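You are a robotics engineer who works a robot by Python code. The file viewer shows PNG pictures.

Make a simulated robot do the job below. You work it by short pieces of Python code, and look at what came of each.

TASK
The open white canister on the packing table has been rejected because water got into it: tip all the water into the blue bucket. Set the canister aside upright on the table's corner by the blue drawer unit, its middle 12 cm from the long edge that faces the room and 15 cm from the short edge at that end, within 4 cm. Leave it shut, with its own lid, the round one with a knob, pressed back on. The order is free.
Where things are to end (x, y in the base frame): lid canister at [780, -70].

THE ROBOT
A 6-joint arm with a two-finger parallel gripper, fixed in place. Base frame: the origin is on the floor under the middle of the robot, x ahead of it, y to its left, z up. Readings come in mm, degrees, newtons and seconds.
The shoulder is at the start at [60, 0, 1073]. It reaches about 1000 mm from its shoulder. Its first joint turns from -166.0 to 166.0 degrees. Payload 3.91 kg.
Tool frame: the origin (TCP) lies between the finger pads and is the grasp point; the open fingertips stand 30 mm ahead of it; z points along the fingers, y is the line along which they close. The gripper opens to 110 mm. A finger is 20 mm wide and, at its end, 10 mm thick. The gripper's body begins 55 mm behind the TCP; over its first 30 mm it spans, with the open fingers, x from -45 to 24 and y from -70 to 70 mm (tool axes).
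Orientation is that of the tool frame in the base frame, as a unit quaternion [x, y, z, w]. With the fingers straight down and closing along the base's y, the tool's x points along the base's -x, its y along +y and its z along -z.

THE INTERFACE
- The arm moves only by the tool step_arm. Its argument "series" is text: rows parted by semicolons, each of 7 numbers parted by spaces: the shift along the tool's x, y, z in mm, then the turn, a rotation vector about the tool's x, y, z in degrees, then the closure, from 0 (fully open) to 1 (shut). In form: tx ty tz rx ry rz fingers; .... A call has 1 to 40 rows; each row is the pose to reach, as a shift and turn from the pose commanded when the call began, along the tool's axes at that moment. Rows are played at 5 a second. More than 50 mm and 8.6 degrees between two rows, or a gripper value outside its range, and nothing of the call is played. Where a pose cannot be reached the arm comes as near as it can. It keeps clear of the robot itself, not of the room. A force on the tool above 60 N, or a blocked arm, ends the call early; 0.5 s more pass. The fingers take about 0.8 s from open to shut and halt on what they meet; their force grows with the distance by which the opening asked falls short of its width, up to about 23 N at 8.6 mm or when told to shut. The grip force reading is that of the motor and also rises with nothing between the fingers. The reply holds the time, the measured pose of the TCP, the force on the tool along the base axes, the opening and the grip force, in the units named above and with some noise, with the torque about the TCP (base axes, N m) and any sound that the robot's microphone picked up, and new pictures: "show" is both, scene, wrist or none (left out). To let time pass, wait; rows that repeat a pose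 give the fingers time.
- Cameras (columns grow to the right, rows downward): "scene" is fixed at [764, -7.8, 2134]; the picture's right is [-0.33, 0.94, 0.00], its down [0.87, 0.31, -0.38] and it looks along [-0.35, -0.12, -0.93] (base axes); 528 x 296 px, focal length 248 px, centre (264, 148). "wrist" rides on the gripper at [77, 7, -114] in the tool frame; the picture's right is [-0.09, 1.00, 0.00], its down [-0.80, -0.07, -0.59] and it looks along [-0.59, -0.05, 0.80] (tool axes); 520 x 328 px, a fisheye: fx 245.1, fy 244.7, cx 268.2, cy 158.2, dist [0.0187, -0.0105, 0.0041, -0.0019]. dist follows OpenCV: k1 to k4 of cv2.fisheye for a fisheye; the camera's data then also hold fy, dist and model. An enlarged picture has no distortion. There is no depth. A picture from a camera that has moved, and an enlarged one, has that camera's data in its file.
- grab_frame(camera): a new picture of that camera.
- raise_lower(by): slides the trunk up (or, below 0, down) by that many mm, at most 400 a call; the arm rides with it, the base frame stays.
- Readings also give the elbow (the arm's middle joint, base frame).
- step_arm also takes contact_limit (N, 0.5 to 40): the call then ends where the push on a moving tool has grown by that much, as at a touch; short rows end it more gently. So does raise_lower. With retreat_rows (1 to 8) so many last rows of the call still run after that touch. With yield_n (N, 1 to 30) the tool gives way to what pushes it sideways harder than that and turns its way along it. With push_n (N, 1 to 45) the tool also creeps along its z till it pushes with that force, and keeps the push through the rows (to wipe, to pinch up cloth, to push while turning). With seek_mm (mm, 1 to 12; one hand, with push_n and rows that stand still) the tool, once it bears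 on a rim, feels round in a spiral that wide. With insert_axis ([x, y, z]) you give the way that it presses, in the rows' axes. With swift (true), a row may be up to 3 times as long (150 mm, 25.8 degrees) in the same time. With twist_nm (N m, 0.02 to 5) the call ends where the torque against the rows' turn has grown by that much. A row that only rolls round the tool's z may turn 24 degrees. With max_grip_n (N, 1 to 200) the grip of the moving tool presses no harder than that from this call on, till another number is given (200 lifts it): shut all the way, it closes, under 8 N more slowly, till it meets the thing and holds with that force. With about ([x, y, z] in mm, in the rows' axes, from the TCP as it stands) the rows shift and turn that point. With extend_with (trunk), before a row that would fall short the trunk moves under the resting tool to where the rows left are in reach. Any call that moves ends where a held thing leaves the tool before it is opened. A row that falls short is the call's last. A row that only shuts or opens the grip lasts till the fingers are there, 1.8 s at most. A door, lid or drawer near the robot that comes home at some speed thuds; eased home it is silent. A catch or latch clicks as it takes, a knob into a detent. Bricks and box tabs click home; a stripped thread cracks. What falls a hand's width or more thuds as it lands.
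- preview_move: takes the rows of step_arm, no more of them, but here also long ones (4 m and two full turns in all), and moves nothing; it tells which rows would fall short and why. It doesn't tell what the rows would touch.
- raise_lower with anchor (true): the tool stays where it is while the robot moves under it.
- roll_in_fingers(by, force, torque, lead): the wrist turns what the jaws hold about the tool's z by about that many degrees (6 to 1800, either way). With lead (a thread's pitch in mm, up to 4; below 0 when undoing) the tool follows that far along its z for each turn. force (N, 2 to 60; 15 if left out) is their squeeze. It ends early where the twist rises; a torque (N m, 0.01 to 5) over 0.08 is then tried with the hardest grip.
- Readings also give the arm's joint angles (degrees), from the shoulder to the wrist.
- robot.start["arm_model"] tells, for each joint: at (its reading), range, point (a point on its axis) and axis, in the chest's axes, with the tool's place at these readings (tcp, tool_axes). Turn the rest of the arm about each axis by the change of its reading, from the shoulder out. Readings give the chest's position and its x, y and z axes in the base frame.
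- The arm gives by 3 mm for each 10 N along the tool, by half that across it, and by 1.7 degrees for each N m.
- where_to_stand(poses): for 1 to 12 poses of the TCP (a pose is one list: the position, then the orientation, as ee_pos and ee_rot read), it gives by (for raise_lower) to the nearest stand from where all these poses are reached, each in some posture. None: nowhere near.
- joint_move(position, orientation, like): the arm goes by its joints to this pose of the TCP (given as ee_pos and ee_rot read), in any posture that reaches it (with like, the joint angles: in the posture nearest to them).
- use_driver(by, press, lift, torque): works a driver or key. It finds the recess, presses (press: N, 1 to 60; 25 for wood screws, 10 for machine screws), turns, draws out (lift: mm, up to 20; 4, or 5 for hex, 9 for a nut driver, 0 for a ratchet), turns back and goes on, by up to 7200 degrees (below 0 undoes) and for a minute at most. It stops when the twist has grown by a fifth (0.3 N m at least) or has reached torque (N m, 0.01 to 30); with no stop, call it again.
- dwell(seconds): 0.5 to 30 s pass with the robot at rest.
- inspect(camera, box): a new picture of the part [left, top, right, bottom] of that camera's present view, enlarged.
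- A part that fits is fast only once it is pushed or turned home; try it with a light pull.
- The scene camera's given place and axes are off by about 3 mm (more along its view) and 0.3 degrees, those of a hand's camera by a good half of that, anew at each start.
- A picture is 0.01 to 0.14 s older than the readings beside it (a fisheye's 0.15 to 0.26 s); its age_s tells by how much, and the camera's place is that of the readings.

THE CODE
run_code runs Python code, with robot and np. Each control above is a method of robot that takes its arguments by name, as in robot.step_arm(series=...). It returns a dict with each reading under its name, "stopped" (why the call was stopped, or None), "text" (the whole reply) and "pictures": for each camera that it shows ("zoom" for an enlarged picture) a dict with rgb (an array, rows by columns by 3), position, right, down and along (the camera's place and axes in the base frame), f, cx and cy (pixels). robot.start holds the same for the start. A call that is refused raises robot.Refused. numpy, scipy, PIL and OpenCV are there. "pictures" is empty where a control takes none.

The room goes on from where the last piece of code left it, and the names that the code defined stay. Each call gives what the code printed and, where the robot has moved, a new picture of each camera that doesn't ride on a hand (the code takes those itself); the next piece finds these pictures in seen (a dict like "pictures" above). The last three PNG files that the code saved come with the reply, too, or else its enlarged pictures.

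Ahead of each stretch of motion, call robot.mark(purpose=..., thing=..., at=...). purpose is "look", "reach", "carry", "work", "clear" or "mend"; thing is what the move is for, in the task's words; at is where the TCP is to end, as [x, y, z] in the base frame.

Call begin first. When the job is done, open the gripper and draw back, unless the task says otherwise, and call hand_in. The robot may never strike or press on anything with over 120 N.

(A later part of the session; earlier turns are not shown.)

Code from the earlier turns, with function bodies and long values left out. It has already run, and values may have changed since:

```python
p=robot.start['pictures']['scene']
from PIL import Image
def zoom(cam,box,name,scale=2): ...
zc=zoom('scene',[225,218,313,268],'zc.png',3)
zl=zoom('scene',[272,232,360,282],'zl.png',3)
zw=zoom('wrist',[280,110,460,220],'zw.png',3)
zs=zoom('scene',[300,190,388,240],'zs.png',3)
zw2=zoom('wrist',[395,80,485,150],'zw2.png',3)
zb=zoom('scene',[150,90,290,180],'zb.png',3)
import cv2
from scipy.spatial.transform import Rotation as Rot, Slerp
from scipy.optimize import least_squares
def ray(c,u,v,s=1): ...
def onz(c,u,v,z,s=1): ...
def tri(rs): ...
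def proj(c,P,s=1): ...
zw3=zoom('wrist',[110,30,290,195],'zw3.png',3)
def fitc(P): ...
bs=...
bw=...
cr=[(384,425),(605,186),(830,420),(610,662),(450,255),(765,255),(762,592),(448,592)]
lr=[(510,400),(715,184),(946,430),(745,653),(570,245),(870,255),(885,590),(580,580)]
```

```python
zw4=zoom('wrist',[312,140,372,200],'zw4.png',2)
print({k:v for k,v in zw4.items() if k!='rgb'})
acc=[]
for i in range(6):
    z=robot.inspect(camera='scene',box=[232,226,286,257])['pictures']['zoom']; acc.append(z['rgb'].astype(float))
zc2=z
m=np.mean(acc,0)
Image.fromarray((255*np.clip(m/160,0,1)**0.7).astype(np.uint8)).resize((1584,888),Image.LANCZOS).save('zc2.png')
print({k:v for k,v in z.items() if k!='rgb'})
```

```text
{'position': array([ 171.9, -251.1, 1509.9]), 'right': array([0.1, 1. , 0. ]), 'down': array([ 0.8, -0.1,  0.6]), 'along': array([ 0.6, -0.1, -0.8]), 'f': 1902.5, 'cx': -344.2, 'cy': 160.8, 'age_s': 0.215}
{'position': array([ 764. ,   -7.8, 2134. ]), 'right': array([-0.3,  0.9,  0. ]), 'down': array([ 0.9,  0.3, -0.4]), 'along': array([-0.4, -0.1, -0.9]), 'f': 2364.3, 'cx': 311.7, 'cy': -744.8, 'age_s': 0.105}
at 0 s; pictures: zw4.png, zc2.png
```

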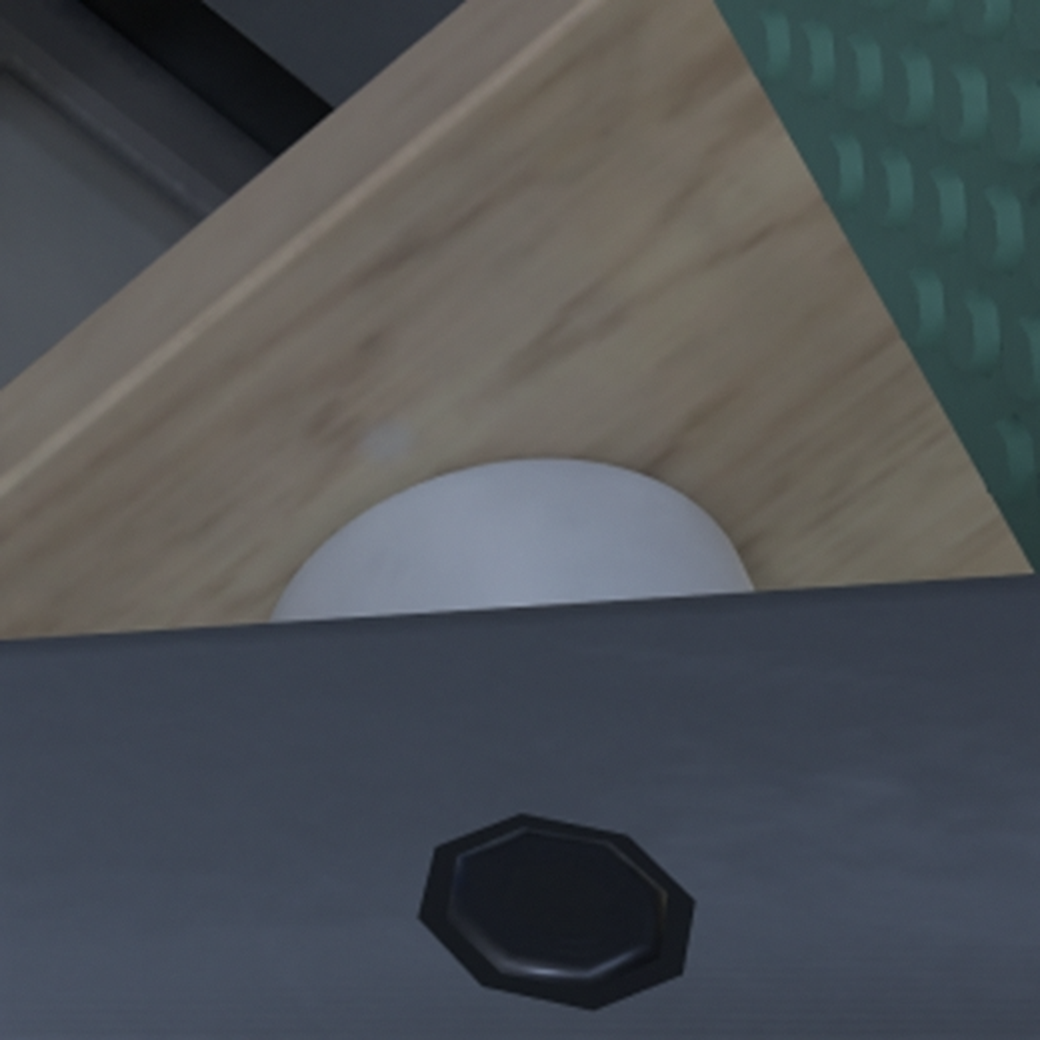

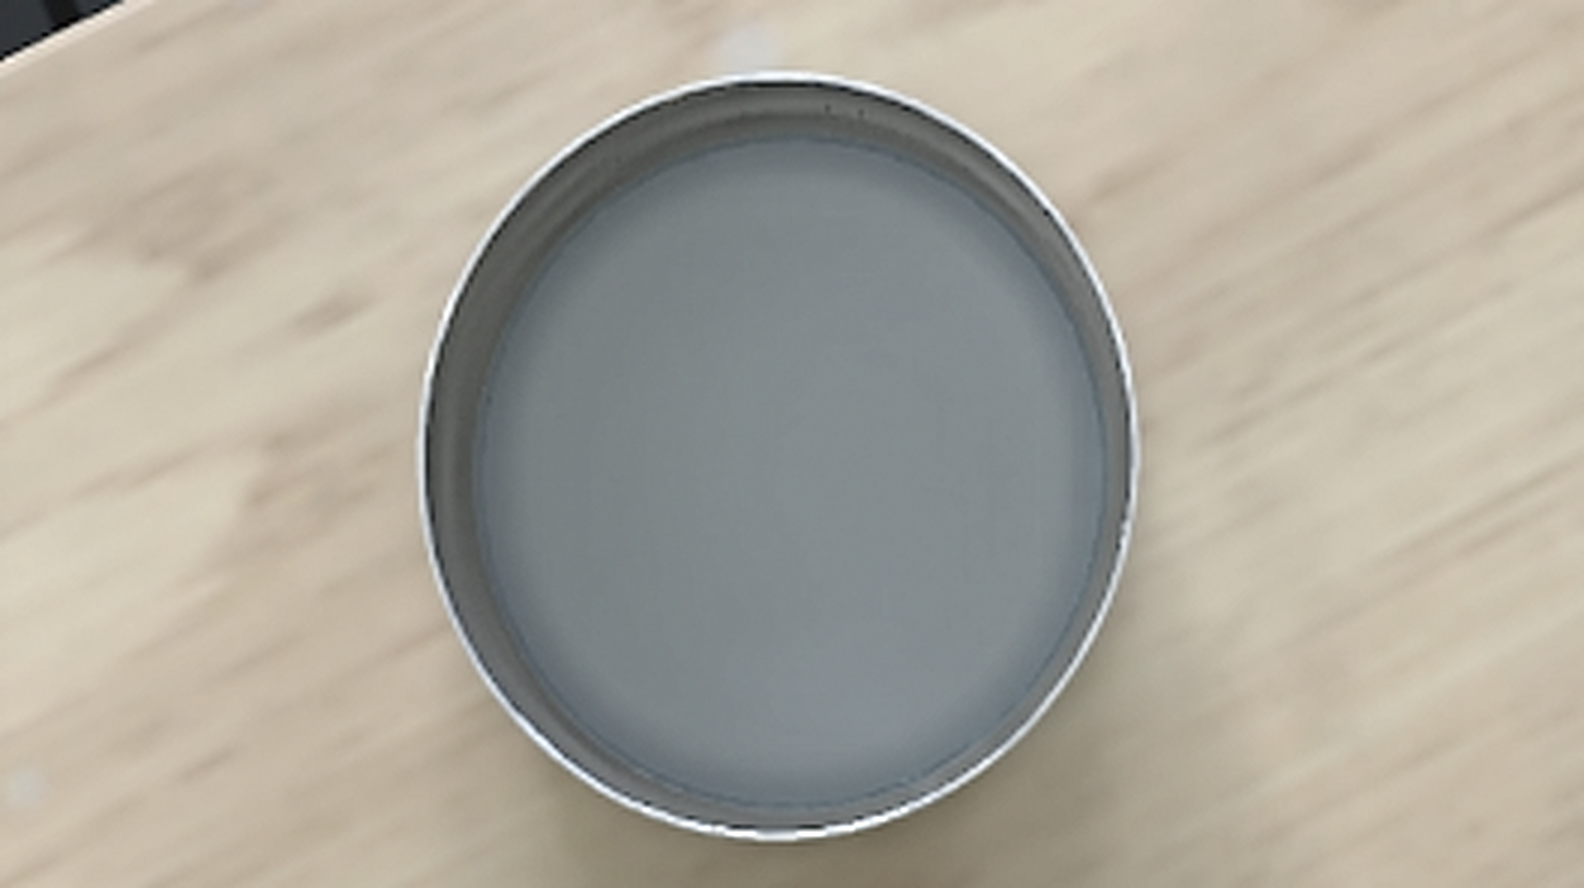

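```python
from scipy.ndimage import map_coordinates, gaussian_filter
im=zw4['rgb'].astype(float); f=gaussian_filter(im[...,2],0.8)
c0=np.array([260,292.])
pts=[]
for a in np.radians(np.arange(174,360,6)):
    d=np.array([np.cos(a),np.sin(a)]); t=np.arange(30,140,0.25)
    v=map_coordinates(f,[c0[1]+t*d[1],c0[0]+t*d[0]],order=1); g=np.gradient(v)
    i=np.argmin(g); pts.append(c0+t[i]*d+0.5)
P=np.array([onz(zw4,*q,881) for q in pts])
q,e=fitc(P); print(q,e); print(np.hypot(*(P[:,:2]-q[:2]).T))
wr=[(479,470),(790,139),(1107,470),(790,806),(570,230),(1012,230),(1005,718),(575,718)]
for z in (880,890,900,910,920,940): print('water',z,fitc([onz(zc2,*q,z,3) for q in wr]))
print(tri([ray(zw4,385,441,2),ray(zc2,748,50,3)]))
AM=robot.start['arm_model']
def fk(q,chest=np.array([0.1,-0.7,1071.3]),full=False):
    R=np.eye(3);t=np.zeros(3);pts=[]
    for i in range(7):
        if i==2: continue
        ax=np.array(AM['axis'][i]);ax=ax/np.linalg.norm(ax);pt=np.array(AM['point'][i])
        pts.append(R@pt+t+chest)
        Ri=Rot.from_rotvec(ax*np.radians(q[i]-AM['at'][i])).as_matrix()
        t=t+R@(pt-Ri@pt);R=R@Ri
    P=R@np.array(AM['tcp'])+t+chest; Rt=R@np.array(AM['tool_axes']).T
    return (P,Rt,np.array(pts)) if full else (P,Rt)
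idx=[0,1,3,4,5,6]
def ik(P,R,q0,chest=np.array([0.1,-0.7,1071.3])):
    def res(x):
        q=np.zeros(7);q[idx]=x;p_,r_=fk(q,chest)
        return np.r_[p_-P,200*Rot.from_matrix(r_@R.T).as_rotvec()]
    r=least_squares(res,np.array(q0,float)[idx]);q=np.zeros(7);q[idx]=r.x
    return q,np.linalg.norm(r.fun)
def side(yaw,pitch,up=False):
    y,p_=np.radians([yaw,pitch])
    z=np.array([np.cos(y)*np.cos(p_),np.sin(y)*np.cos(p_),-np.sin(p_)])
    yy=np.array([-np.sin(y),np.cos(y),0])*(-1 if up else 1)
    return np.c_[np.cross(yy,z),yy,z]
q0=robot.start['joint angles']
for yaw in (-20,0,20,45):
    for pitch in (0,20,35):
        print(yaw,pitch,ik(np.array([740,-40,950]),side(yaw,pitch),[3,40,0,90,0,-40,0]))
```

```text
[747.2 -39.2  52.9] 0.32022694039393684
[52.8 52.8 52.9 53.  52.9 52.8 53.  52.9 52.9 52.9 53.2 53.1 53.  53.
 52.9 52.9 52.9 52.9 52.6 52.8 53.1 53.1 52.9 52.9 52.8 52.8 52.8 52.8
 52.9 53.  53.2]
water 880 (array([746.8, -39. ,  51.9]), np.float64(0.6071335680043575))
water 890 (array([747. , -38.8,  51.5]), np.float64(0.6022919924417138))
water 900 (array([747.1, -38.5,  51.1]), np.float64(0.5974504194078207))
water 910 (array([747.2, -38.3,  50.7]), np.float64(0.5926088410786008))
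water 920 (array([747.4, -38. ,  50.3]), np.float64(0.5877672662745326))
water 940 (array([747.6, -37.5,  49.4]), np.float64(0.5780841151802676))
(array([687.6, -68.5, 879.4]), [0.3490441718735458, 0.3490441718735951])
-20 0 (array([ -9.9,  64.6,   0. ,  83.3,  34.2, -62.6, -17.4]), np.float64(6.3920126711801545e-12))
-20 20 (array([ -7.9,  56. ,   0. ,  81.7,  48.9, -35.7, -32.6]), np.float64(4.758155717963775e-13))
-20 35 (array([ -2. ,  51.6,   0. ,  75.7,  89.1, -17.9, -76. ]), np.float64(6.082993233607769e-11))
0 0 (array([ -3.1,  64.9,   0. ,  90. ,   3.4, -65. ,  -1.4]), np.float64(3.71950071187194e-13))
0 20 (array([ -3. ,  56.5,   0. ,  89.8,   4.7, -36.4,  -2.7]), np.float64(1.7420347336761347e-10))
0 35 (array([ -2.7,  52.4,   0. ,  84.8,  10.4, -12.3,  -8.6]), np.float64(2.4929466666881314e-11))
20 0 (array([  6.1,  66.4,   0. ,  90.7, -28. , -69.6,  10.5]), np.float64(7.37876941788844e-11))
20 20 (array([  6. ,  58.4,   0. ,  92.1, -36. , -44.5,  18. ]), np.float64(2.8601695359835237e-13))
20 35 (array([  6.3,  54.6,   0. ,  90.4, -53.1, -27. ,  34.1]), np.float64(4.2159547482556557e-13))
45 0 (array([ 16.2,  70.3,   0. ,  81.6, -64.1, -76.9,  25.1]), np.float64(3.9841123163326224e-12))
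45 20 (array([ 16.5,  62.9,   0. ,  83.4, -77.5, -57.8,  35.3]), np.float64(3.3761039837837167e-13))
45 35 (array([ 16.3,  59. ,   0. ,  81.6, -94.8, -46.2,  50.6]), np.float64(2.3264945142587224e-09))
at 0 s; pictures: none, as the robot has not moved
```

```python
zoom('scene',[200,5,360,95],'zh.png',3)
cmdP=np.array(robot.start['ee_pos'],float); cmdR=Rot.from_quat(robot.start['ee_rot']).as_matrix()
last=robot.start
def rows(poses,g):
    out=[];gs=g if hasattr(g,'__len__') else [g]*len(poses)
    for (P,R),gg in zip(poses,gs):
        t=cmdR.T@(P-cmdP);r=np.degrees(Rot.from_matrix(cmdR.T@R).as_rotvec())
        out.append(' '.join('%.3f'%x for x in (*t,*r,gg)))
    return '; '.join(out)
def steps(poses):
    pp=[(cmdP,cmdR)]+list(poses)
    return (max(np.linalg.norm(a[0]-b[0]) for a,b in zip(pp,pp[1:])),max(np.degrees(Rot.from_matrix(a[1].T@b[1]).magnitude()) for a,b in zip(pp,pp[1:])))
def meas(r): return np.array(r['ee_pos'],float),Rot.from_quat(r['ee_rot']).as_matrix()
def go(poses,g,**kw):
    global cmdP,cmdR,last
    r=robot.step_arm(series=rows(poses,g),**kw); last=r
    if r['stopped'] or 'push_n' in kw: cmdP,cmdR=meas(r)
    else: cmdP,cmdR=poses[-1]
    print(r['text']); P,R=meas(r)
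    print('stopped',r['stopped'],'err',P-poses[-1][0],np.degrees(Rot.from_matrix(R@poses[-1][1].T).as_rotvec()).round(2).tolist())
    return r
def ease(n,a=0.25):
    t=np.linspace(0,1,2001);v=np.minimum(1,np.minimum(t,1-t)/a);v=np.sin(v*np.pi/2)
    s=np.cumsum(v);s/=s[-1];return np.interp(np.arange(1,n+1)/n,t,s)
def ortho(R): return Rot.from_matrix(R).as_matrix()
BK=np.array([384,-418.]);BZ=1143
def bdist(p):
    r=np.hypot(*(p[:2]-BK));zz=np.clip(p[2],880,BZ);rb=105+(zz-880)/(BZ-880)*45
    return np.hypot(max(r-rb,0),p[2]-zz)
def check(poses,q):
    for P,R in poses:
        q,e=ik(P,R,q);_,_,J=fk(q,full=True)
        fa=min(bdist(J[3]+(J[4]-J[3])*s) for s in np.linspace(0,1,8))
        hand=min(bdist(P+R@np.array(v)) for v in [(x,y,z) for x in(-45,24) for y in(-70,70) for z in (-55,-110)]+[(0,65,30),(0,-65,30),(100,7,-114)])
        print(P,q[idx],'e%.1f fore %.0f hand %.0f wristz %.0f'%(e,fa,hand,J[4][2]))
CAN=np.array([747.2,-39.2]);YAW=28;PIT=8
Rg=side(YAW,PIT,True);dg=np.array([np.cos(np.radians(YAW)),np.sin(np.radians(YAW)),0])
Ppre=np.r_[CAN,985]-dg*108
qpre,_=ik(Ppre,Rg,[20,60,0,95,135,70,15]);q0=np.array(robot.start['joint angles'],float)
off0=cmdP-fk(q0)[0]
path=[]
for s in ease(25):
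    P,R=fk(q0+(qpre-q0)*s);path.append((P+off0*(1-s),ortho(R)))
path[-1]=(Ppre,Rg)
print(steps(path));check(path,q0)
print(robot.preview_move(series=rows(path,0))['text'])
```

```text
(np.float64(37.8454339719304), np.float64(9.752212711681093))
[ 253.3 -258.3 1392.7] [ 42.    2.1  64.8   0.7 113.3 -41.6] e0.0 fore 442 hand 219 wristz 1598
[ 265.2 -257.9 1382.8] [ 41.7   3.   65.2   2.8 112.4 -40.2] e0.0 fore 433 hand 207 wristz 1588
[ 284.  -256.2 1367.2] [ 41.3   4.5  65.9   6.  110.9 -38. ] e0.0 fore 418 hand 188 wristz 1571
[ 307.8 -252.3 1347.1] [ 40.8   6.5  66.8  10.3 109.  -35.1] e0.0 fore 398 hand 164 wristz 1549
[ 334.6 -245.5 1324.1] [ 40.1   8.8  67.9  15.3 106.8 -31.7] e0.0 fore 373 hand 136 wristz 1522
[ 362.4 -236.  1300.2] [ 39.4  11.2  69.   20.8 104.4 -28. ] e0.0 fore 346 hand 107 wristz 1492
[ 389.2 -224.4 1277.1] [ 38.7  13.8  70.2  26.3 101.9 -24.3] e0.0 fore 317 hand 79 wristz 1460
[ 414.6 -211.4 1255.5] [ 38.   16.3  71.4  31.9  99.4 -20.5] e0.0 fore 285 hand 56 wristz 1428
[ 438.6 -197.5 1235.3] [ 37.3  18.9  72.5  37.5  97.  -16.8] e0.0 fore 253 hand 53 wristz 1396
[ 461.4 -183.2 1216.5] [ 36.6  21.4  73.7  43.   94.5 -13. ] e0.0 fore 221 hand 66 wristz 1364
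[ 482.9 -169.1 1199. ] [35.8 24.  74.9 48.6 92.  -9.3] e0.0 fore 189 hand 47 wristz 1332
[ 503.3 -155.4 1182.5] [35.1 26.5 76.  54.1 89.5 -5.6] e0.0 fore 157 hand 41 wristz 1300
[ 522.8 -142.7 1166.8] [34.4 29.  77.2 59.7 87.1 -1.8] e0.0 fore 126 hand 26 wristz 1269
[ 541.3 -131.  1151.5] [33.7 31.6 78.4 65.2 84.6  1.9] e0.0 fore 96 hand 46 wristz 1239
[ 558.8 -120.7 1136.3] [33.  34.1 79.5 70.8 82.1  5.6] e0.0 fore 66 hand 70 wristz 1209
[ 575.4 -111.9 1120.8] [32.3 36.7 80.7 76.3 79.6  9.4] e0.0 fore 40 hand 94 wristz 1180
[ 591.  -104.7 1104.6] [31.6 39.2 81.8 81.9 77.2 13.1] e0.0 fore 29 hand 118 wristz 1152
[ 605.4  -99.1 1087.4] [30.9 41.8 83.  87.5 74.7 16.8] e0.0 fore 43 hand 135 wristz 1126
[ 618.5  -94.9 1068.9] [30.1 44.4 84.1 93.  72.2 20.6] e0.0 fore 57 hand 144 wristz 1100
[ 629.8  -92.1 1049.2] [29.4 46.9 85.3 98.5 69.8 24.2] e0.0 fore 70 hand 153 wristz 1076
[ 638.8  -90.6 1029.6] [ 28.8  49.2  86.3 103.5  67.6  27.6] e0.0 fore 82 hand 159 wristz 1054
[ 645.2  -90.  1011.8] [ 28.3  51.1  87.2 107.8  65.7  30.4] e0.0 fore 90 hand 165 wristz 1037
[649.1 -89.8 997.5] [ 27.8  52.6  87.9 111.   64.3  32.6] e0.0 fore 96 hand 168 wristz 1024
[651.2 -89.9 988.2] [ 27.6  53.6  88.3 113.1  63.4  34. ] e0.0 fore 98 hand 170 wristz 1016
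[651.8 -89.9 985. ] [ 27.5  53.9  88.4 113.7  63.1  34.4] e0.0 fore 98 hand 170 wristz 1014
every row is in reach
at 0 s; pictures: scene, zh.png
```

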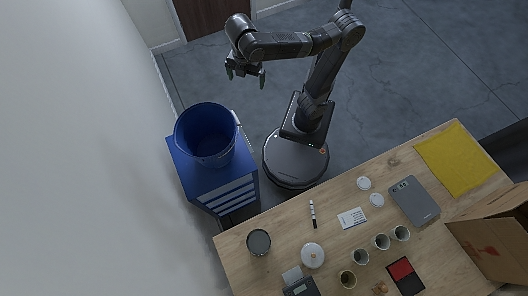

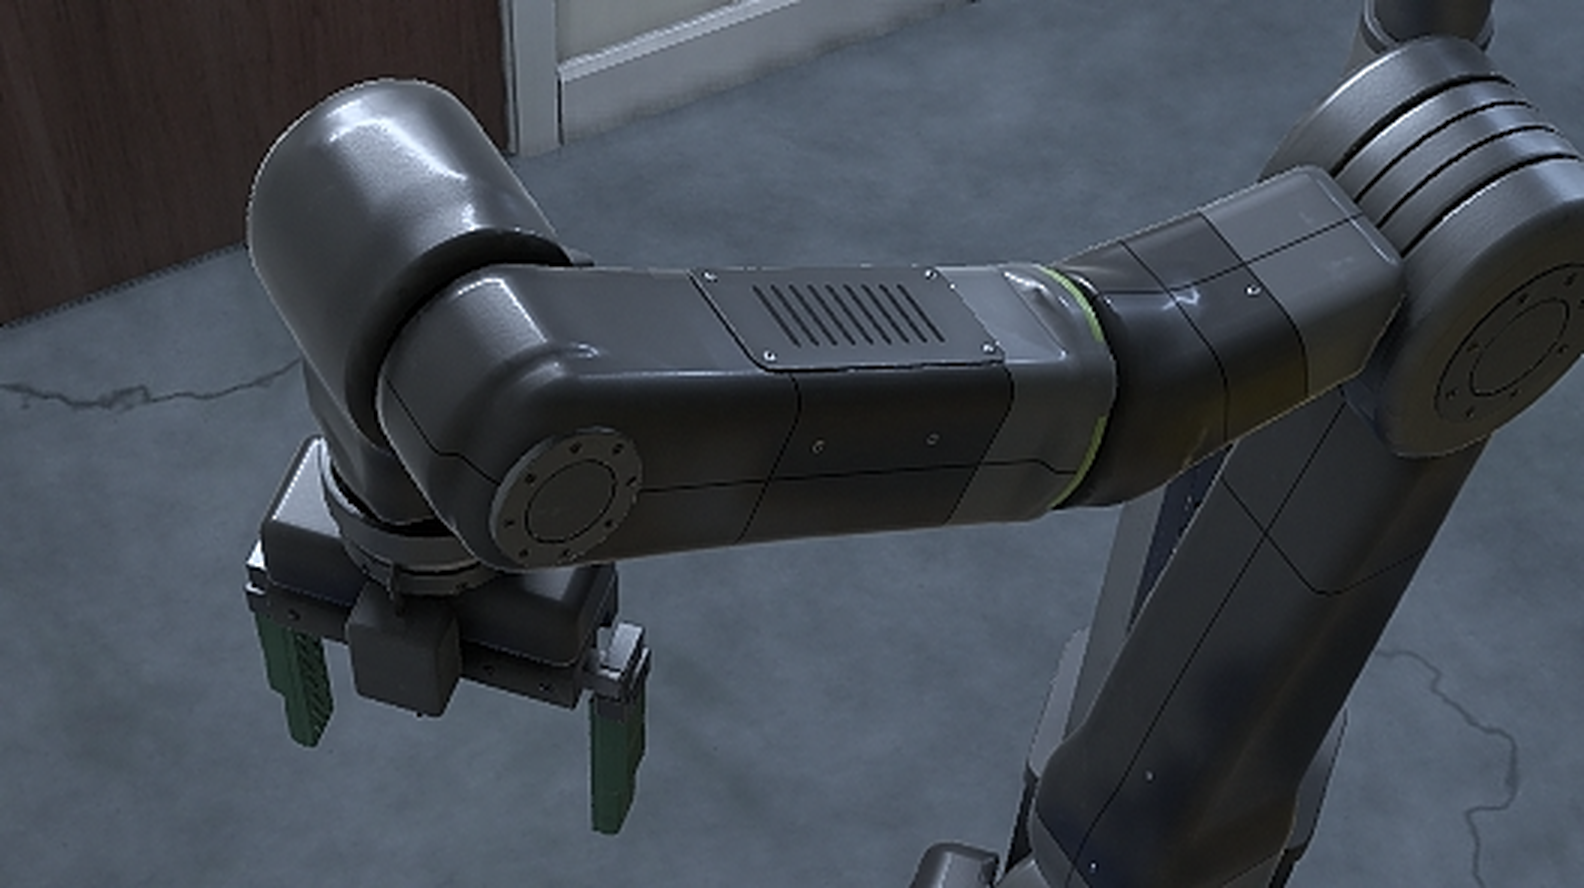

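```python
YAW=-25;PIT=8
Rg=side(YAW,PIT,True);dg=np.array([np.cos(np.radians(YAW)),np.sin(np.radians(YAW)),0])
Ppre=np.r_[CAN,985]-dg*112
qpre,_=ik(Ppre,Rg,[-10,60,0,95,-135,70,-15])
path=[]
for s in ease(28,0.2):
    P,R=fk(q0+(qpre-q0)*s);path.append((P+off0*(1-s),ortho(R)))
path[-1]=(Ppre,Rg)
print(steps(path));check(path,q0)
print([round(min(np.hypot(*((P+R@np.array([0,y,30]))[:2]-CAN)) for y in(-60,60))-53) for P,R in path])
print(robot.preview_move(series=rows(path,0))['text'])
print('grasp',ik(np.r_[CAN,955]-dg*12,Rg,qpre))
print('place',ik(np.r_[780,-68,955]-dg*12,Rg,qpre))
for yw in (-60,-70,-80):
    R=side(yw,PIT,True);d=np.array([np.cos(np.radians(yw)),np.sin(np.radians(yw)),0]);l=np.array([-d[1],d[0],0])
    q,_=ik(np.r_[BK,1270]+l*80,R,[35,20,0,95,-130,50,-15]);print(yw,q)
    for ang in (60,125):
        q,_=ik(np.r_[BK,1270]+l*40,Rot.from_rotvec(d*np.radians(ang)).as_matrix()@R,q);print('  ',q)
```

```text
(np.float64(52.237447057543015), np.float64(9.127926962320103))
[ 249.8 -260.8 1393.7] [ 41.8   2.1  64.9  -0.9 113.3 -41.9] e0.0 fore 443 hand 222 wristz 1599
[ 251.9 -267.6 1387. ] [ 41.    3.   65.6  -3.4 112.5 -41.3] e0.0 fore 435 hand 216 wristz 1592
[ 255.5 -277.9 1377. ] [ 39.7   4.4  66.9  -7.4 111.3 -40.5] e0.0 fore 423 hand 209 wristz 1580
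[ 260.6 -290.5 1365.2] [ 38.1   6.2  68.4 -12.5 109.7 -39.3] e0.0 fore 408 hand 201 wristz 1565
[ 267.3 -303.9 1353.2] [ 36.2   8.3  70.2 -18.3 107.9 -38. ] e0.0 fore 391 hand 181 wristz 1547
[ 276.  -316.7 1342.2] [ 34.2  10.5  72.  -24.4 106.  -36.7] e0.0 fore 374 hand 162 wristz 1527
[ 286.6 -328.3 1332.9] [ 32.2  12.7  73.9 -30.6 104.  -35.3] e0.0 fore 356 hand 146 wristz 1507
[ 299.5 -338.3 1324.9] [ 30.2  14.8  75.8 -36.7 102.1 -33.9] e0.0 fore 337 hand 134 wristz 1485
[ 315.  -346.6 1317.9] [ 28.2  17.   77.6 -42.9 100.2 -32.5] e0.0 fore 319 hand 124 wristz 1462
[ 333.2 -352.7 1311.5] [ 26.2  19.2  79.5 -49.   98.3 -31.1] e0.0 fore 298 hand 117 wristz 1438
[ 354.3 -356.4 1305.3] [ 24.2  21.4  81.4 -55.2  96.4 -29.7] e0.0 fore 278 hand 110 wristz 1414
[ 378.1 -357.3 1298.8] [ 22.2  23.6  83.2 -61.3  94.4 -28.4] e0.0 fore 259 hand 105 wristz 1388
[ 404.3 -355.  1291.4] [ 20.2  25.8  85.1 -67.4  92.5 -27. ] e0.0 fore 243 hand 93 wristz 1361
[ 432.6 -349.2 1282.6] [ 18.2  28.   87.  -73.6  90.6 -25.6] e0.0 fore 232 hand 77 wristz 1334
[ 462.3 -339.4 1271.9] [ 16.2  30.2  88.8 -79.7  88.7 -24.2] e0.0 fore 226 hand 64 wristz 1306
[ 492.9 -325.5 1259. ] [ 14.2  32.4  90.7 -85.9  86.8 -22.8] e0.0 fore 225 hand 57 wristz 1277
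[ 523.5 -307.2 1243.4] [ 12.3  34.6  92.5 -92.   84.9 -21.4] e0.0 fore 230 hand 60 wristz 1249
[ 553.1 -284.7 1225. ] [ 10.3  36.8  94.4 -98.2  83.  -20. ] e0.0 fore 237 hand 52 wristz 1220
[ 580.9 -257.9 1203.6] [   8.3   39.    96.3 -104.3   81.1  -18.6] e0.0 fore 247 hand 51 wristz 1191
[ 605.7 -227.1 1179.1] [   6.3   41.2   98.1 -110.5   79.2  -17.2] e0.0 fore 258 hand 76 wristz 1162
[ 626.7 -192.8 1151.7] [   4.3   43.4  100.  -116.6   77.3  -15.8] e0.0 fore 268 hand 114 wristz 1134
[ 642.9 -155.3 1121.6] [   2.3   45.6  101.8 -122.7   75.4  -14.5] e0.0 fore 278 hand 156 wristz 1107
[ 653.4 -115.6 1089.3] [   0.3   47.8  103.7 -128.9   73.5  -13.1] e0.0 fore 288 hand 199 wristz 1081
[ 657.6  -76.4 1056.9] [  -1.6   49.9  105.4 -134.7   71.7  -11.8] e0.0 fore 297 hand 234 wristz 1058
[ 656.2  -41.5 1027.7] [  -3.2   51.7  106.9 -139.8   70.1  -10.6] e0.0 fore 303 hand 261 wristz 1039
[ 651.8  -14.5 1004.6] [  -4.5   53.1  108.1 -143.7   68.9   -9.7] e0.0 fore 309 hand 282 wristz 1025
[647.4   2.4 990. ] [  -5.3   54.   108.9 -146.2   68.1   -9.2] e0.0 fore 312 hand 294 wristz 1016
[645.7   8.1 985. ] [  -5.6   54.3  109.1 -147.1   67.9   -9. ] e0.0 fore 313 hand 299 wristz 1014
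[470, 471, 473, 475, 477, 480, 481, 481, 479, 474, 467, 456, 442, 413, 378, 340, 299, 255, 209, 162, 112, 62, 14, -23, -9, 21, 42, 49]
every row is in reach
grasp (array([   0.6,   62. ,    0. ,   92.9, -151.7,   59.4,  -11.7]), np.float64(9.268285940080202e-11))
place (array([   3.9,   63.6,    0. ,   86.8, -154.1,   54.7,  -12.6]), np.float64(3.7518719545014054e-13))
-60 [  43.3   13.7    0.   108.7 -143.8   28.9  -30.2]
   [  56.1   11.2    0.   106.5 -187.5   23.8   66.9]
   [  55.9   14.4    0.   109.7 -183.9   38.7  128. ]
-70 [  36.4   17.7    0.   106.5 -122.4   40.4  -44.9]
   [  49.2   14.     0.   109.6 -153.4   32.3   38.3]
   [  49.4   16.9    0.   111.1 -159.9   44.6  109. ]
-80 [  31.9   21.9    0.   101.9 -108.9   51.1  -52.6]
   [  41.9   17.2    0.   108.9 -130.9   43.    22.5]
   [  42.9   20.     0.   110.2 -140.6   52.8   95.6]
at 0 s; pictures: scene
```

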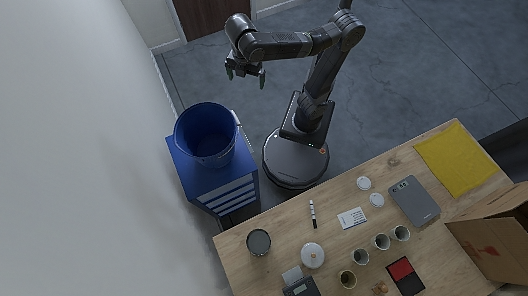

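```python
YAW=-30;PIT=8
Rg=side(YAW,PIT,True);dg=np.array([np.cos(np.radians(YAW)),np.sin(np.radians(YAW)),0])
Ppre=np.r_[CAN,985]-dg*112
def bez(pts,s):
    pts=[np.array(x,float) for x in pts]
    while len(pts)>1: pts=[a+(b-a)*s for a,b in zip(pts,pts[1:])]
    return pts[0]
def slerp(Ra,Rb,s): return Ra@Rot.from_rotvec(Rot.from_matrix(Ra.T@Rb).as_rotvec()*s).as_matrix()
path=[(bez([cmdP,[470,40,1130],Ppre],s),slerp(cmdR,Rg,s)) for s in ease(23,0.2)]
print(steps(path));check(path,q0)
print([round(min(np.hypot(*((P+R@np.array([0,y,30]))[:2]-CAN)) for y in(-60,60))-53) for P,R in path])
print(robot.preview_move(series=rows(path,0))['text'])
```

```text
(np.float64(41.970647399026376), np.float64(8.011012204449834))
[ 252.9 -253.2 1391.5] [ 40.4   1.1  66.1  -0.9 112.4 -41.7] e0.0 fore 443 hand 220 wristz 1596
[ 263.9 -238.7 1378.4] [ 35.4  -0.5  70.2  -3.4 109.  -40.5] e0.0 fore 438 hand 210 wristz 1583
[ 280.6 -217.2 1358.5] [ 27.6  -2.5  75.9  -7.4 104.3 -38. ] e0.0 fore 428 hand 194 wristz 1562
[ 301.1 -192.  1334.5] [ 18.2  -3.9  82.2 -12.4  99.2 -34.4] e0.0 fore 413 hand 177 wristz 1535
[ 322.9 -166.4 1309.3] [  8.8  -4.1  88.1 -17.8  94.6 -30.4] e0.0 fore 399 hand 160 wristz 1504
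[ 344.5 -142.4 1284.6] [  0.5  -3.   93.1 -23.   90.5 -26.7] e0.0 fore 390 hand 149 wristz 1473
[ 366.  -120.1 1260.6] [ -6.5  -0.9  97.3 -28.1  86.8 -23.5] e0.0 fore 386 hand 146 wristz 1441
[ 387.2  -99.5 1237.2] [-12.2   2.2 100.8 -33.2  83.4 -20.9] e0.0 fore 386 hand 151 wristz 1408
[ 408.3  -80.5 1214.4] [-16.6   5.8 103.6 -38.4  80.1 -18.7] e0.0 fore 390 hand 164 wristz 1375
[ 429.1  -63.2 1192.2] [-20.   10.  106.  -43.9  77.1 -16.8] e0.0 fore 396 hand 183 wristz 1342
[ 449.7  -47.5 1170.7] [-22.5  14.4 107.9 -49.8  74.2 -15.1] e0.0 fore 402 hand 207 wristz 1308
[ 470.1  -33.5 1149.8] [-24.1  18.9 109.4 -56.2  71.7 -13.5] e0.0 fore 407 hand 232 wristz 1275
[ 490.3  -21.2 1129.5] [-25.   23.5 110.6 -63.1  69.6 -12. ] e0.0 fore 410 hand 240 wristz 1241
[ 510.3  -10.5 1109.8] [-25.2  27.9 111.4 -70.7  68.  -10.6] e0.0 fore 411 hand 249 wristz 1209
[ 530.1   -1.5 1090.8] [-24.7  32.3 112.  -78.8  66.9  -9.3] e0.0 fore 410 hand 257 wristz 1178
[ 549.6    5.8 1072.4] [-23.6  36.5 112.2 -87.4  66.3  -8.2] e0.0 fore 406 hand 266 wristz 1147
[ 569.    11.5 1054.6] [-21.9  40.5 112.1 -96.4  66.3  -7.5] e0.0 fore 399 hand 275 wristz 1118
[ 588.1   15.5 1037.5] [ -19.8   44.2  111.7 -105.6   66.7   -7.4] e0.0 fore 389 hand 285 wristz 1091
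[ 607.    17.8 1021. ] [ -17.1   47.8  110.8 -115.    67.4   -7.9] e0.0 fore 375 hand 296 wristz 1065
[ 624.3   18.5 1006.3] [ -14.3   50.9  109.7 -123.9   68.    -9.1] e0.0 fore 360 hand 306 wristz 1043
[638.2  18.  994.8] [ -11.9   53.2  108.5 -131.    68.4  -10.5] e0.0 fore 346 hand 310 wristz 1027
[647.1  17.2 987.5] [ -10.2   54.6  107.5 -135.7   68.6  -11.6] e0.0 fore 336 hand 312 wristz 1017
[650.2  16.8 985. ] [  -9.6   55.1  107.2 -137.3   68.6  -12. ] e0.0 fore 333 hand 313 wristz 1014
[466, 455, 439, 420, 394, 358, 323, 289, 256, 225, 195, 168, 143, 121, 102, 86, 74, 64, 58, 54, 51, 49, 49]
every row is in reach
at 0 s; pictures: scene
```

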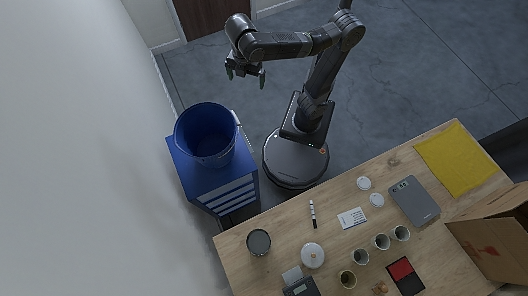

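```python
path=[(bez([cmdP,[470,15,1135],Ppre],s),slerp(cmdR,Rg,s)) for s in ease(23,0.2)]
robot.mark(purpose='reach',thing='white canister',at=(np.r_[CAN,955]-dg*10).round().tolist())
r=go(path,0)
w1=robot.grab_frame(camera='wrist')['pictures']['wrist']
def save(c,name,s=2): Image.fromarray(c['rgb']).resize((c['rgb'].shape[1]*s,c['rgb'].shape[0]*s),Image.LANCZOS).save(name)
save(w1,'w.png',3)
z1=zoom('wrist',[160,0,380,200],'z1.png',2)
print({k:v for k,v in z1.items() if k!='rgb'})
```

```text
time_s: 5.6
ee_pos: [650.1, 16.5, 984.7]
ee_rot: [0.729, -0.196, 0.633, 0.17]
wrist_force: [0.8, -0.9, 0.3]
wrist_torque: [0.0, 0.01, 0.03]
grip_width: 110.2
grip_force: 0.0
joint angles: [-9.7, 55.1, 0.0, 107.3, -137.1, 68.7, -11.9]
elbow: [380.3, 55.7, 1360.8]
joints allow a turn about the tool's z of: [180.0, -160.0]
trunk travel left (down, up): [-488.0, 52.0]
chest position: [1.3, 0.7, 1073.3]
chest axes: [[1.0, 0.0, -0.0013], [0.0, 1.0, -0.0003], [0.0013, 0.0003, 1.0]]
stopped None err [-0.1 -0.3 -0.3] [0.05, 0.05, -0.08]
{'position': array([ 557.7,   63. , 1076.4]), 'right': array([-0.5, -0.9, -0.1]), 'down': array([-0.6,  0.4, -0.7]), 'along': array([ 0.6, -0.3, -0.7]), 'f': 460.2, 'cx': 254.7, 'cy': 405.0, 'age_s': 0.23}
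at 6 s; pictures: scene, w.png, z1.png
```

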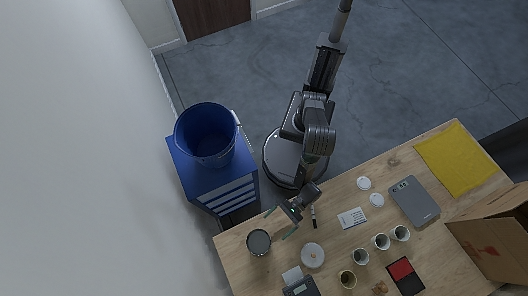

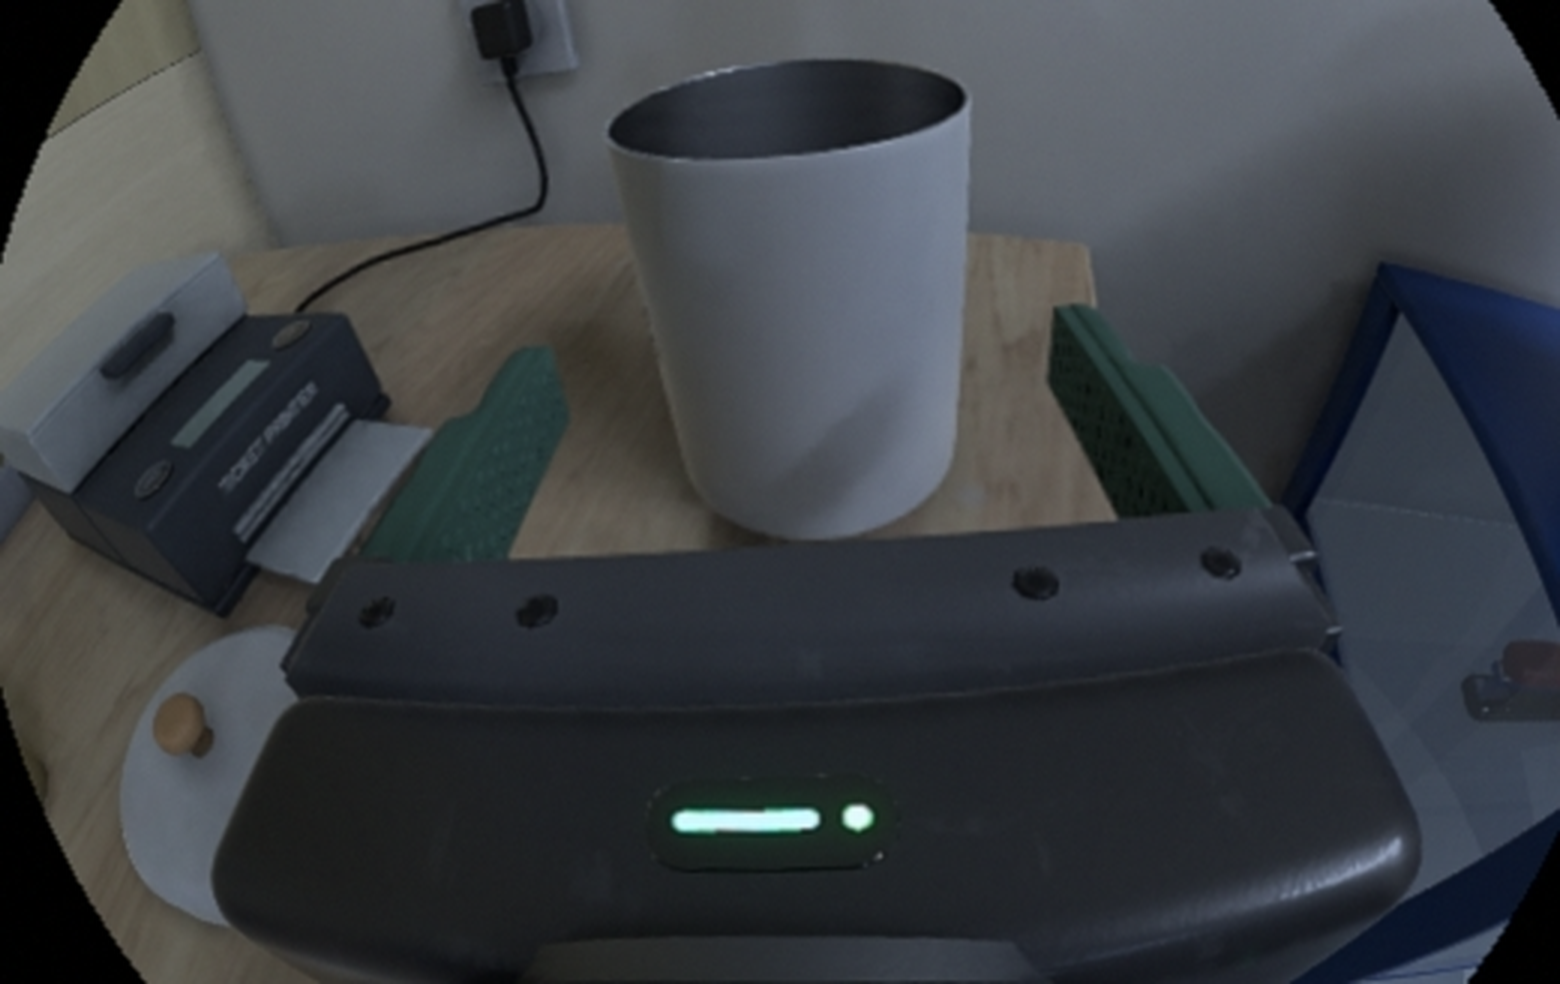

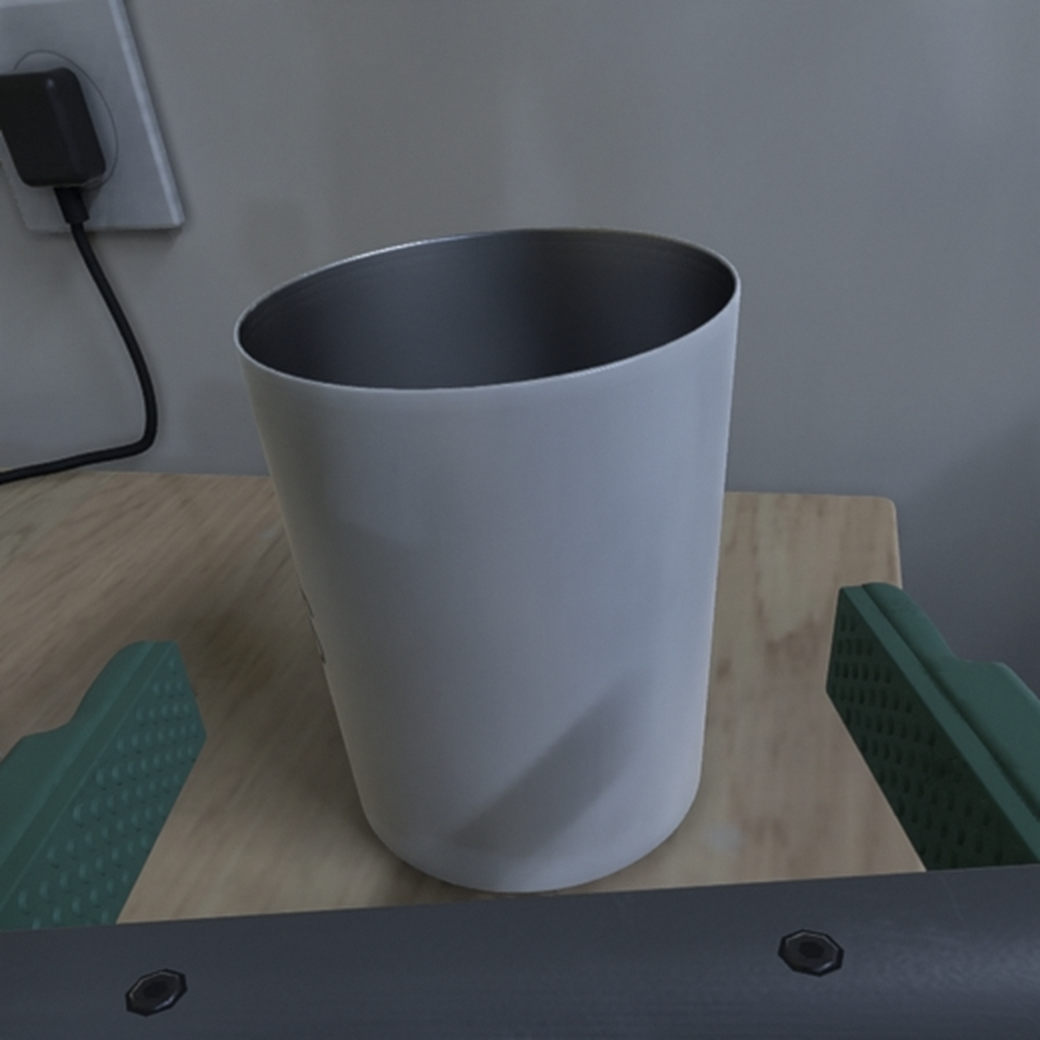

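```python
rim=[(235,335),(260,369),(320,386),(400,391),(500,387),(600,367),(680,339),(725,309),(739,280),(715,252),(650,232),(560,227),(450,236),(350,258),(270,292)]
for z in (1014,1016,1018,1020,1022): print(z,fitc([onz(z1,*q,z,2) for q in rim]),fitc([onz(zc,*q,z,3) for q in cr])[0])
base=[(372,830),(400,860),(450,883),(520,892),(590,882),(650,852),(690,810)]
for z in (880,882): print(z,fitc([onz(z1,*q,z,2) for q in base]))
lg=np.array([-dg[1],dg[0],0])
for q in [(270,476),(335,710),(358,795),(725,491),(712,640),(702,760)]:
    o,d=ray(z1,*q,2);n=np.array([-d[1],d[0]]);n/=np.linalg.norm(n);print(q,(CAN-o[:2])@n)
P,R=meas(last)
for q in [(177,643),(207,733),(840,589),(826,690)]:
    o,d=ray(z1,*q,2);o=R.T@(o-P);d=R.T@d;print('tip',o+d*(30-o[2])/d[2])
for q in [(118,921),(925,870)]:
    o,d=ray(z1,*q,2);o=R.T@(o-P);d=R.T@d;print('edge',o+d*(-10-o[0])/d[0])
print('corner',onz(z1,894,497,880,2))
z2=zoom('wrist',[30,200,110,310],'z2.png',2)
print({k:v for k,v in z2.items() if k!='rgb'})
z3=zoom('wrist',[42,222,80,262],'z3.png',2)
```

```text
1014 (array([761.4, -45.4,  56.5]), np.float64(0.6936707243972862)) [746.7 -38.3  53.1]
1016 (array([754.8, -41.9,  54.7]), np.float64(0.6714376876787398)) [746.8 -38.2  53. ]
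1018 (array([748.3, -38.4,  52.9]), np.float64(0.6492046530840412)) [746.8 -38.2  52.9]
1020 (array([741.8, -34.9,  51.1]), np.float64(0.6269716170662178)) [746.8 -38.1  52.8]
1022 (array([735.2, -31.5,  49.3]), np.float64(0.6047385804791361)) [746.9 -38.1  52.7]
880 (array([754. , -41. ,  54.9]), np.float64(0.20355011894485386))
882 (array([752. , -39.9,  54.3]), np.float64(0.20147730733283709))
(270, 476) -54.34363224230944
(335, 710) -54.447558549259675
(358, 795) -54.671675657971186
(725, 491) 51.90705692234827
(712, 640) 51.63756759796707
(702, 760) 51.49716924470222
tip [ 10.3 -57.3  30. ]
tip [ -8.  -57.3  30. ]
tip [10.2 55.6 30. ]
tip [-9.  55.5 30. ]
edge [-10.  -58.1 -18. ]
edge [-10.   55.7 -18.6]
corner [ 805.5 -258.9  880. ]
{'position': array([ 557.7,   63. , 1076.4]), 'right': array([-0.5, -0.9, -0.1]), 'down': array([-0.6,  0.4, -0.7]), 'along': array([ 0.6, -0.3, -0.7]), 'f': 267.5, 'cx': 573.3, 'cy': -53.7, 'age_s': 0.23}
at 6 s; pictures: z2.png, z3.png
```

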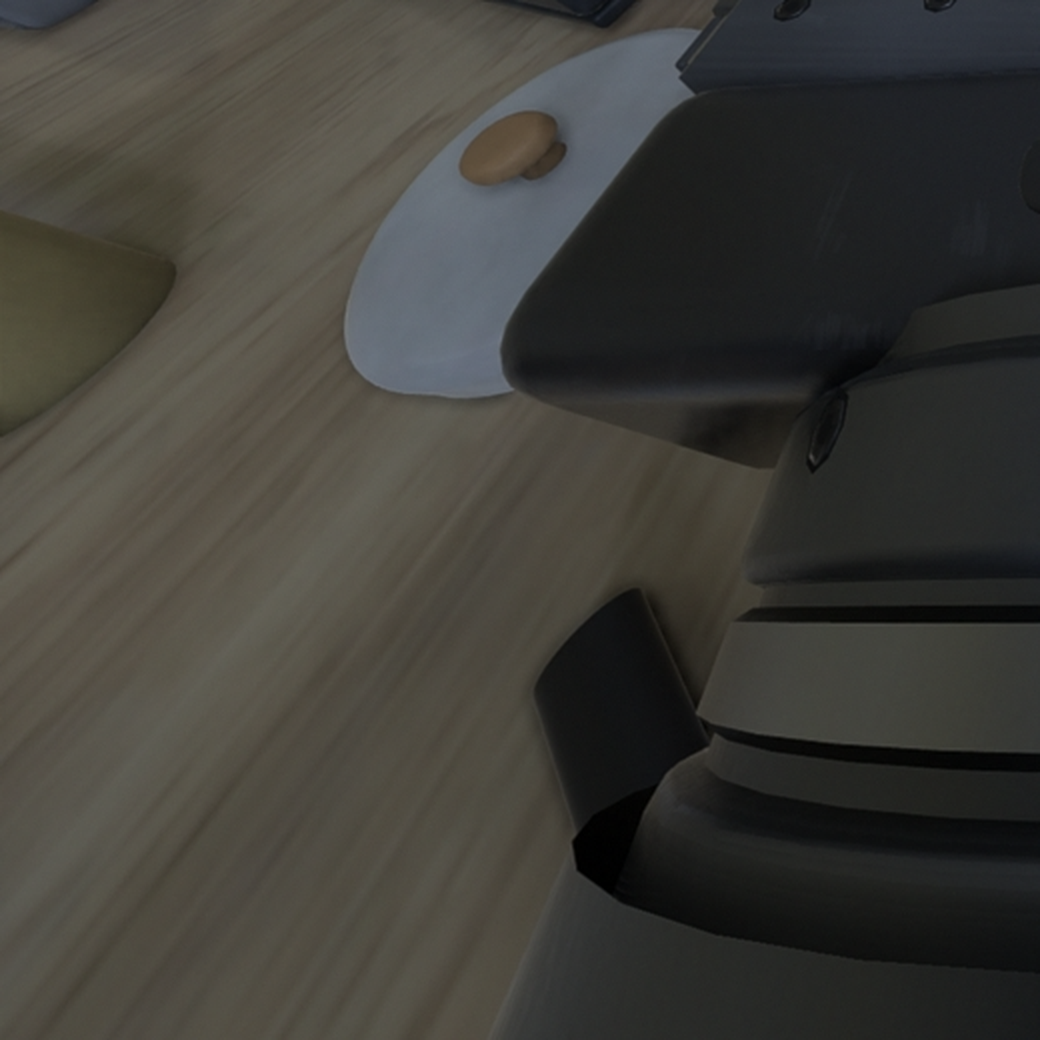

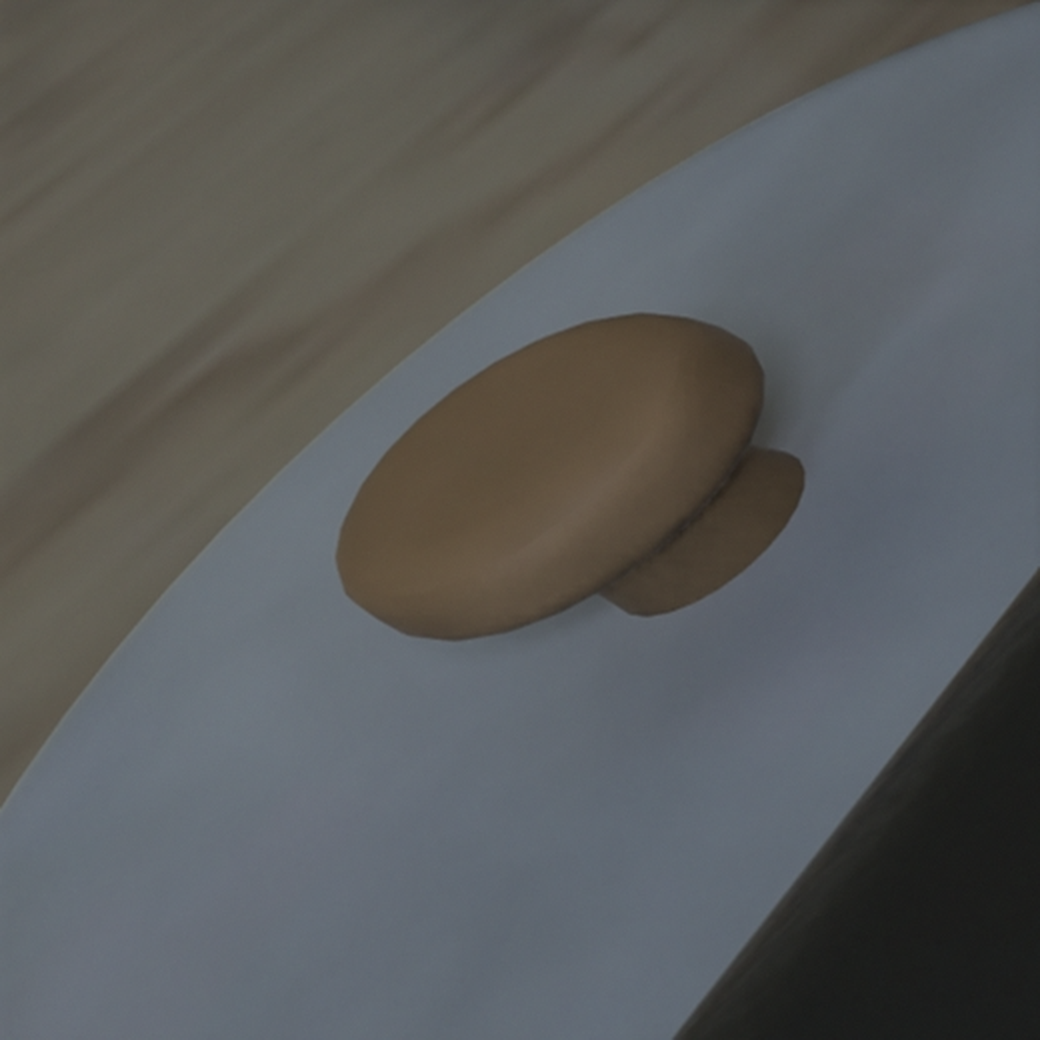

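```python
print('knob',tri([ray(z3,550,476,2),ray(zl,748,417,3)]))
C1=CAN+0.6*lg[:2]
Pg=np.r_[C1,953]-dg*9
path=[(bez([cmdP,Pg-dg*60,Pg],s),Rg) for s in ease(11,0.4)]
r=go(path,0)
w2=robot.grab_frame(camera='wrist')['pictures']['wrist'];save(w2,'w.png',2)
zc3=zoom('scene',[225,218,313,268],'zc.png',3)
```

```text
knob (array([718.5, 211.6, 923.4]), [3.8373257579533803e-07, 3.8373231064148454e-07])
time_s: 8.2
ee_pos: [738.5, -33.9, 952.4]
ee_rot: [0.729, -0.196, 0.633, 0.17]
wrist_force: [0.0, -0.2, -0.3]
wrist_torque: [0.04, 0.01, -0.06]
grip_width: 110.2
grip_force: 0.0
joint angles: [-1.8, 62.9, 0.0, 91.7, -143.2, 60.9, -15.0]
elbow: [421.5, 8.3, 1312.3]
joints allow a turn about the tool's z of: [180.0, -150.0]
trunk travel left (down, up): [-488.0, 52.0]
chest position: [1.7, 0.5, 1073.3]
chest axes: [[1.0, 0.0, -0.0017], [0.0, 1.0, -0.0001], [0.0017, 0.0001, 1.0]]
stopped None err [-1.2  0.3 -0.6] [0.05, 0.05, -0.08]
at 8 s; pictures: scene, w.png, zc.png
```

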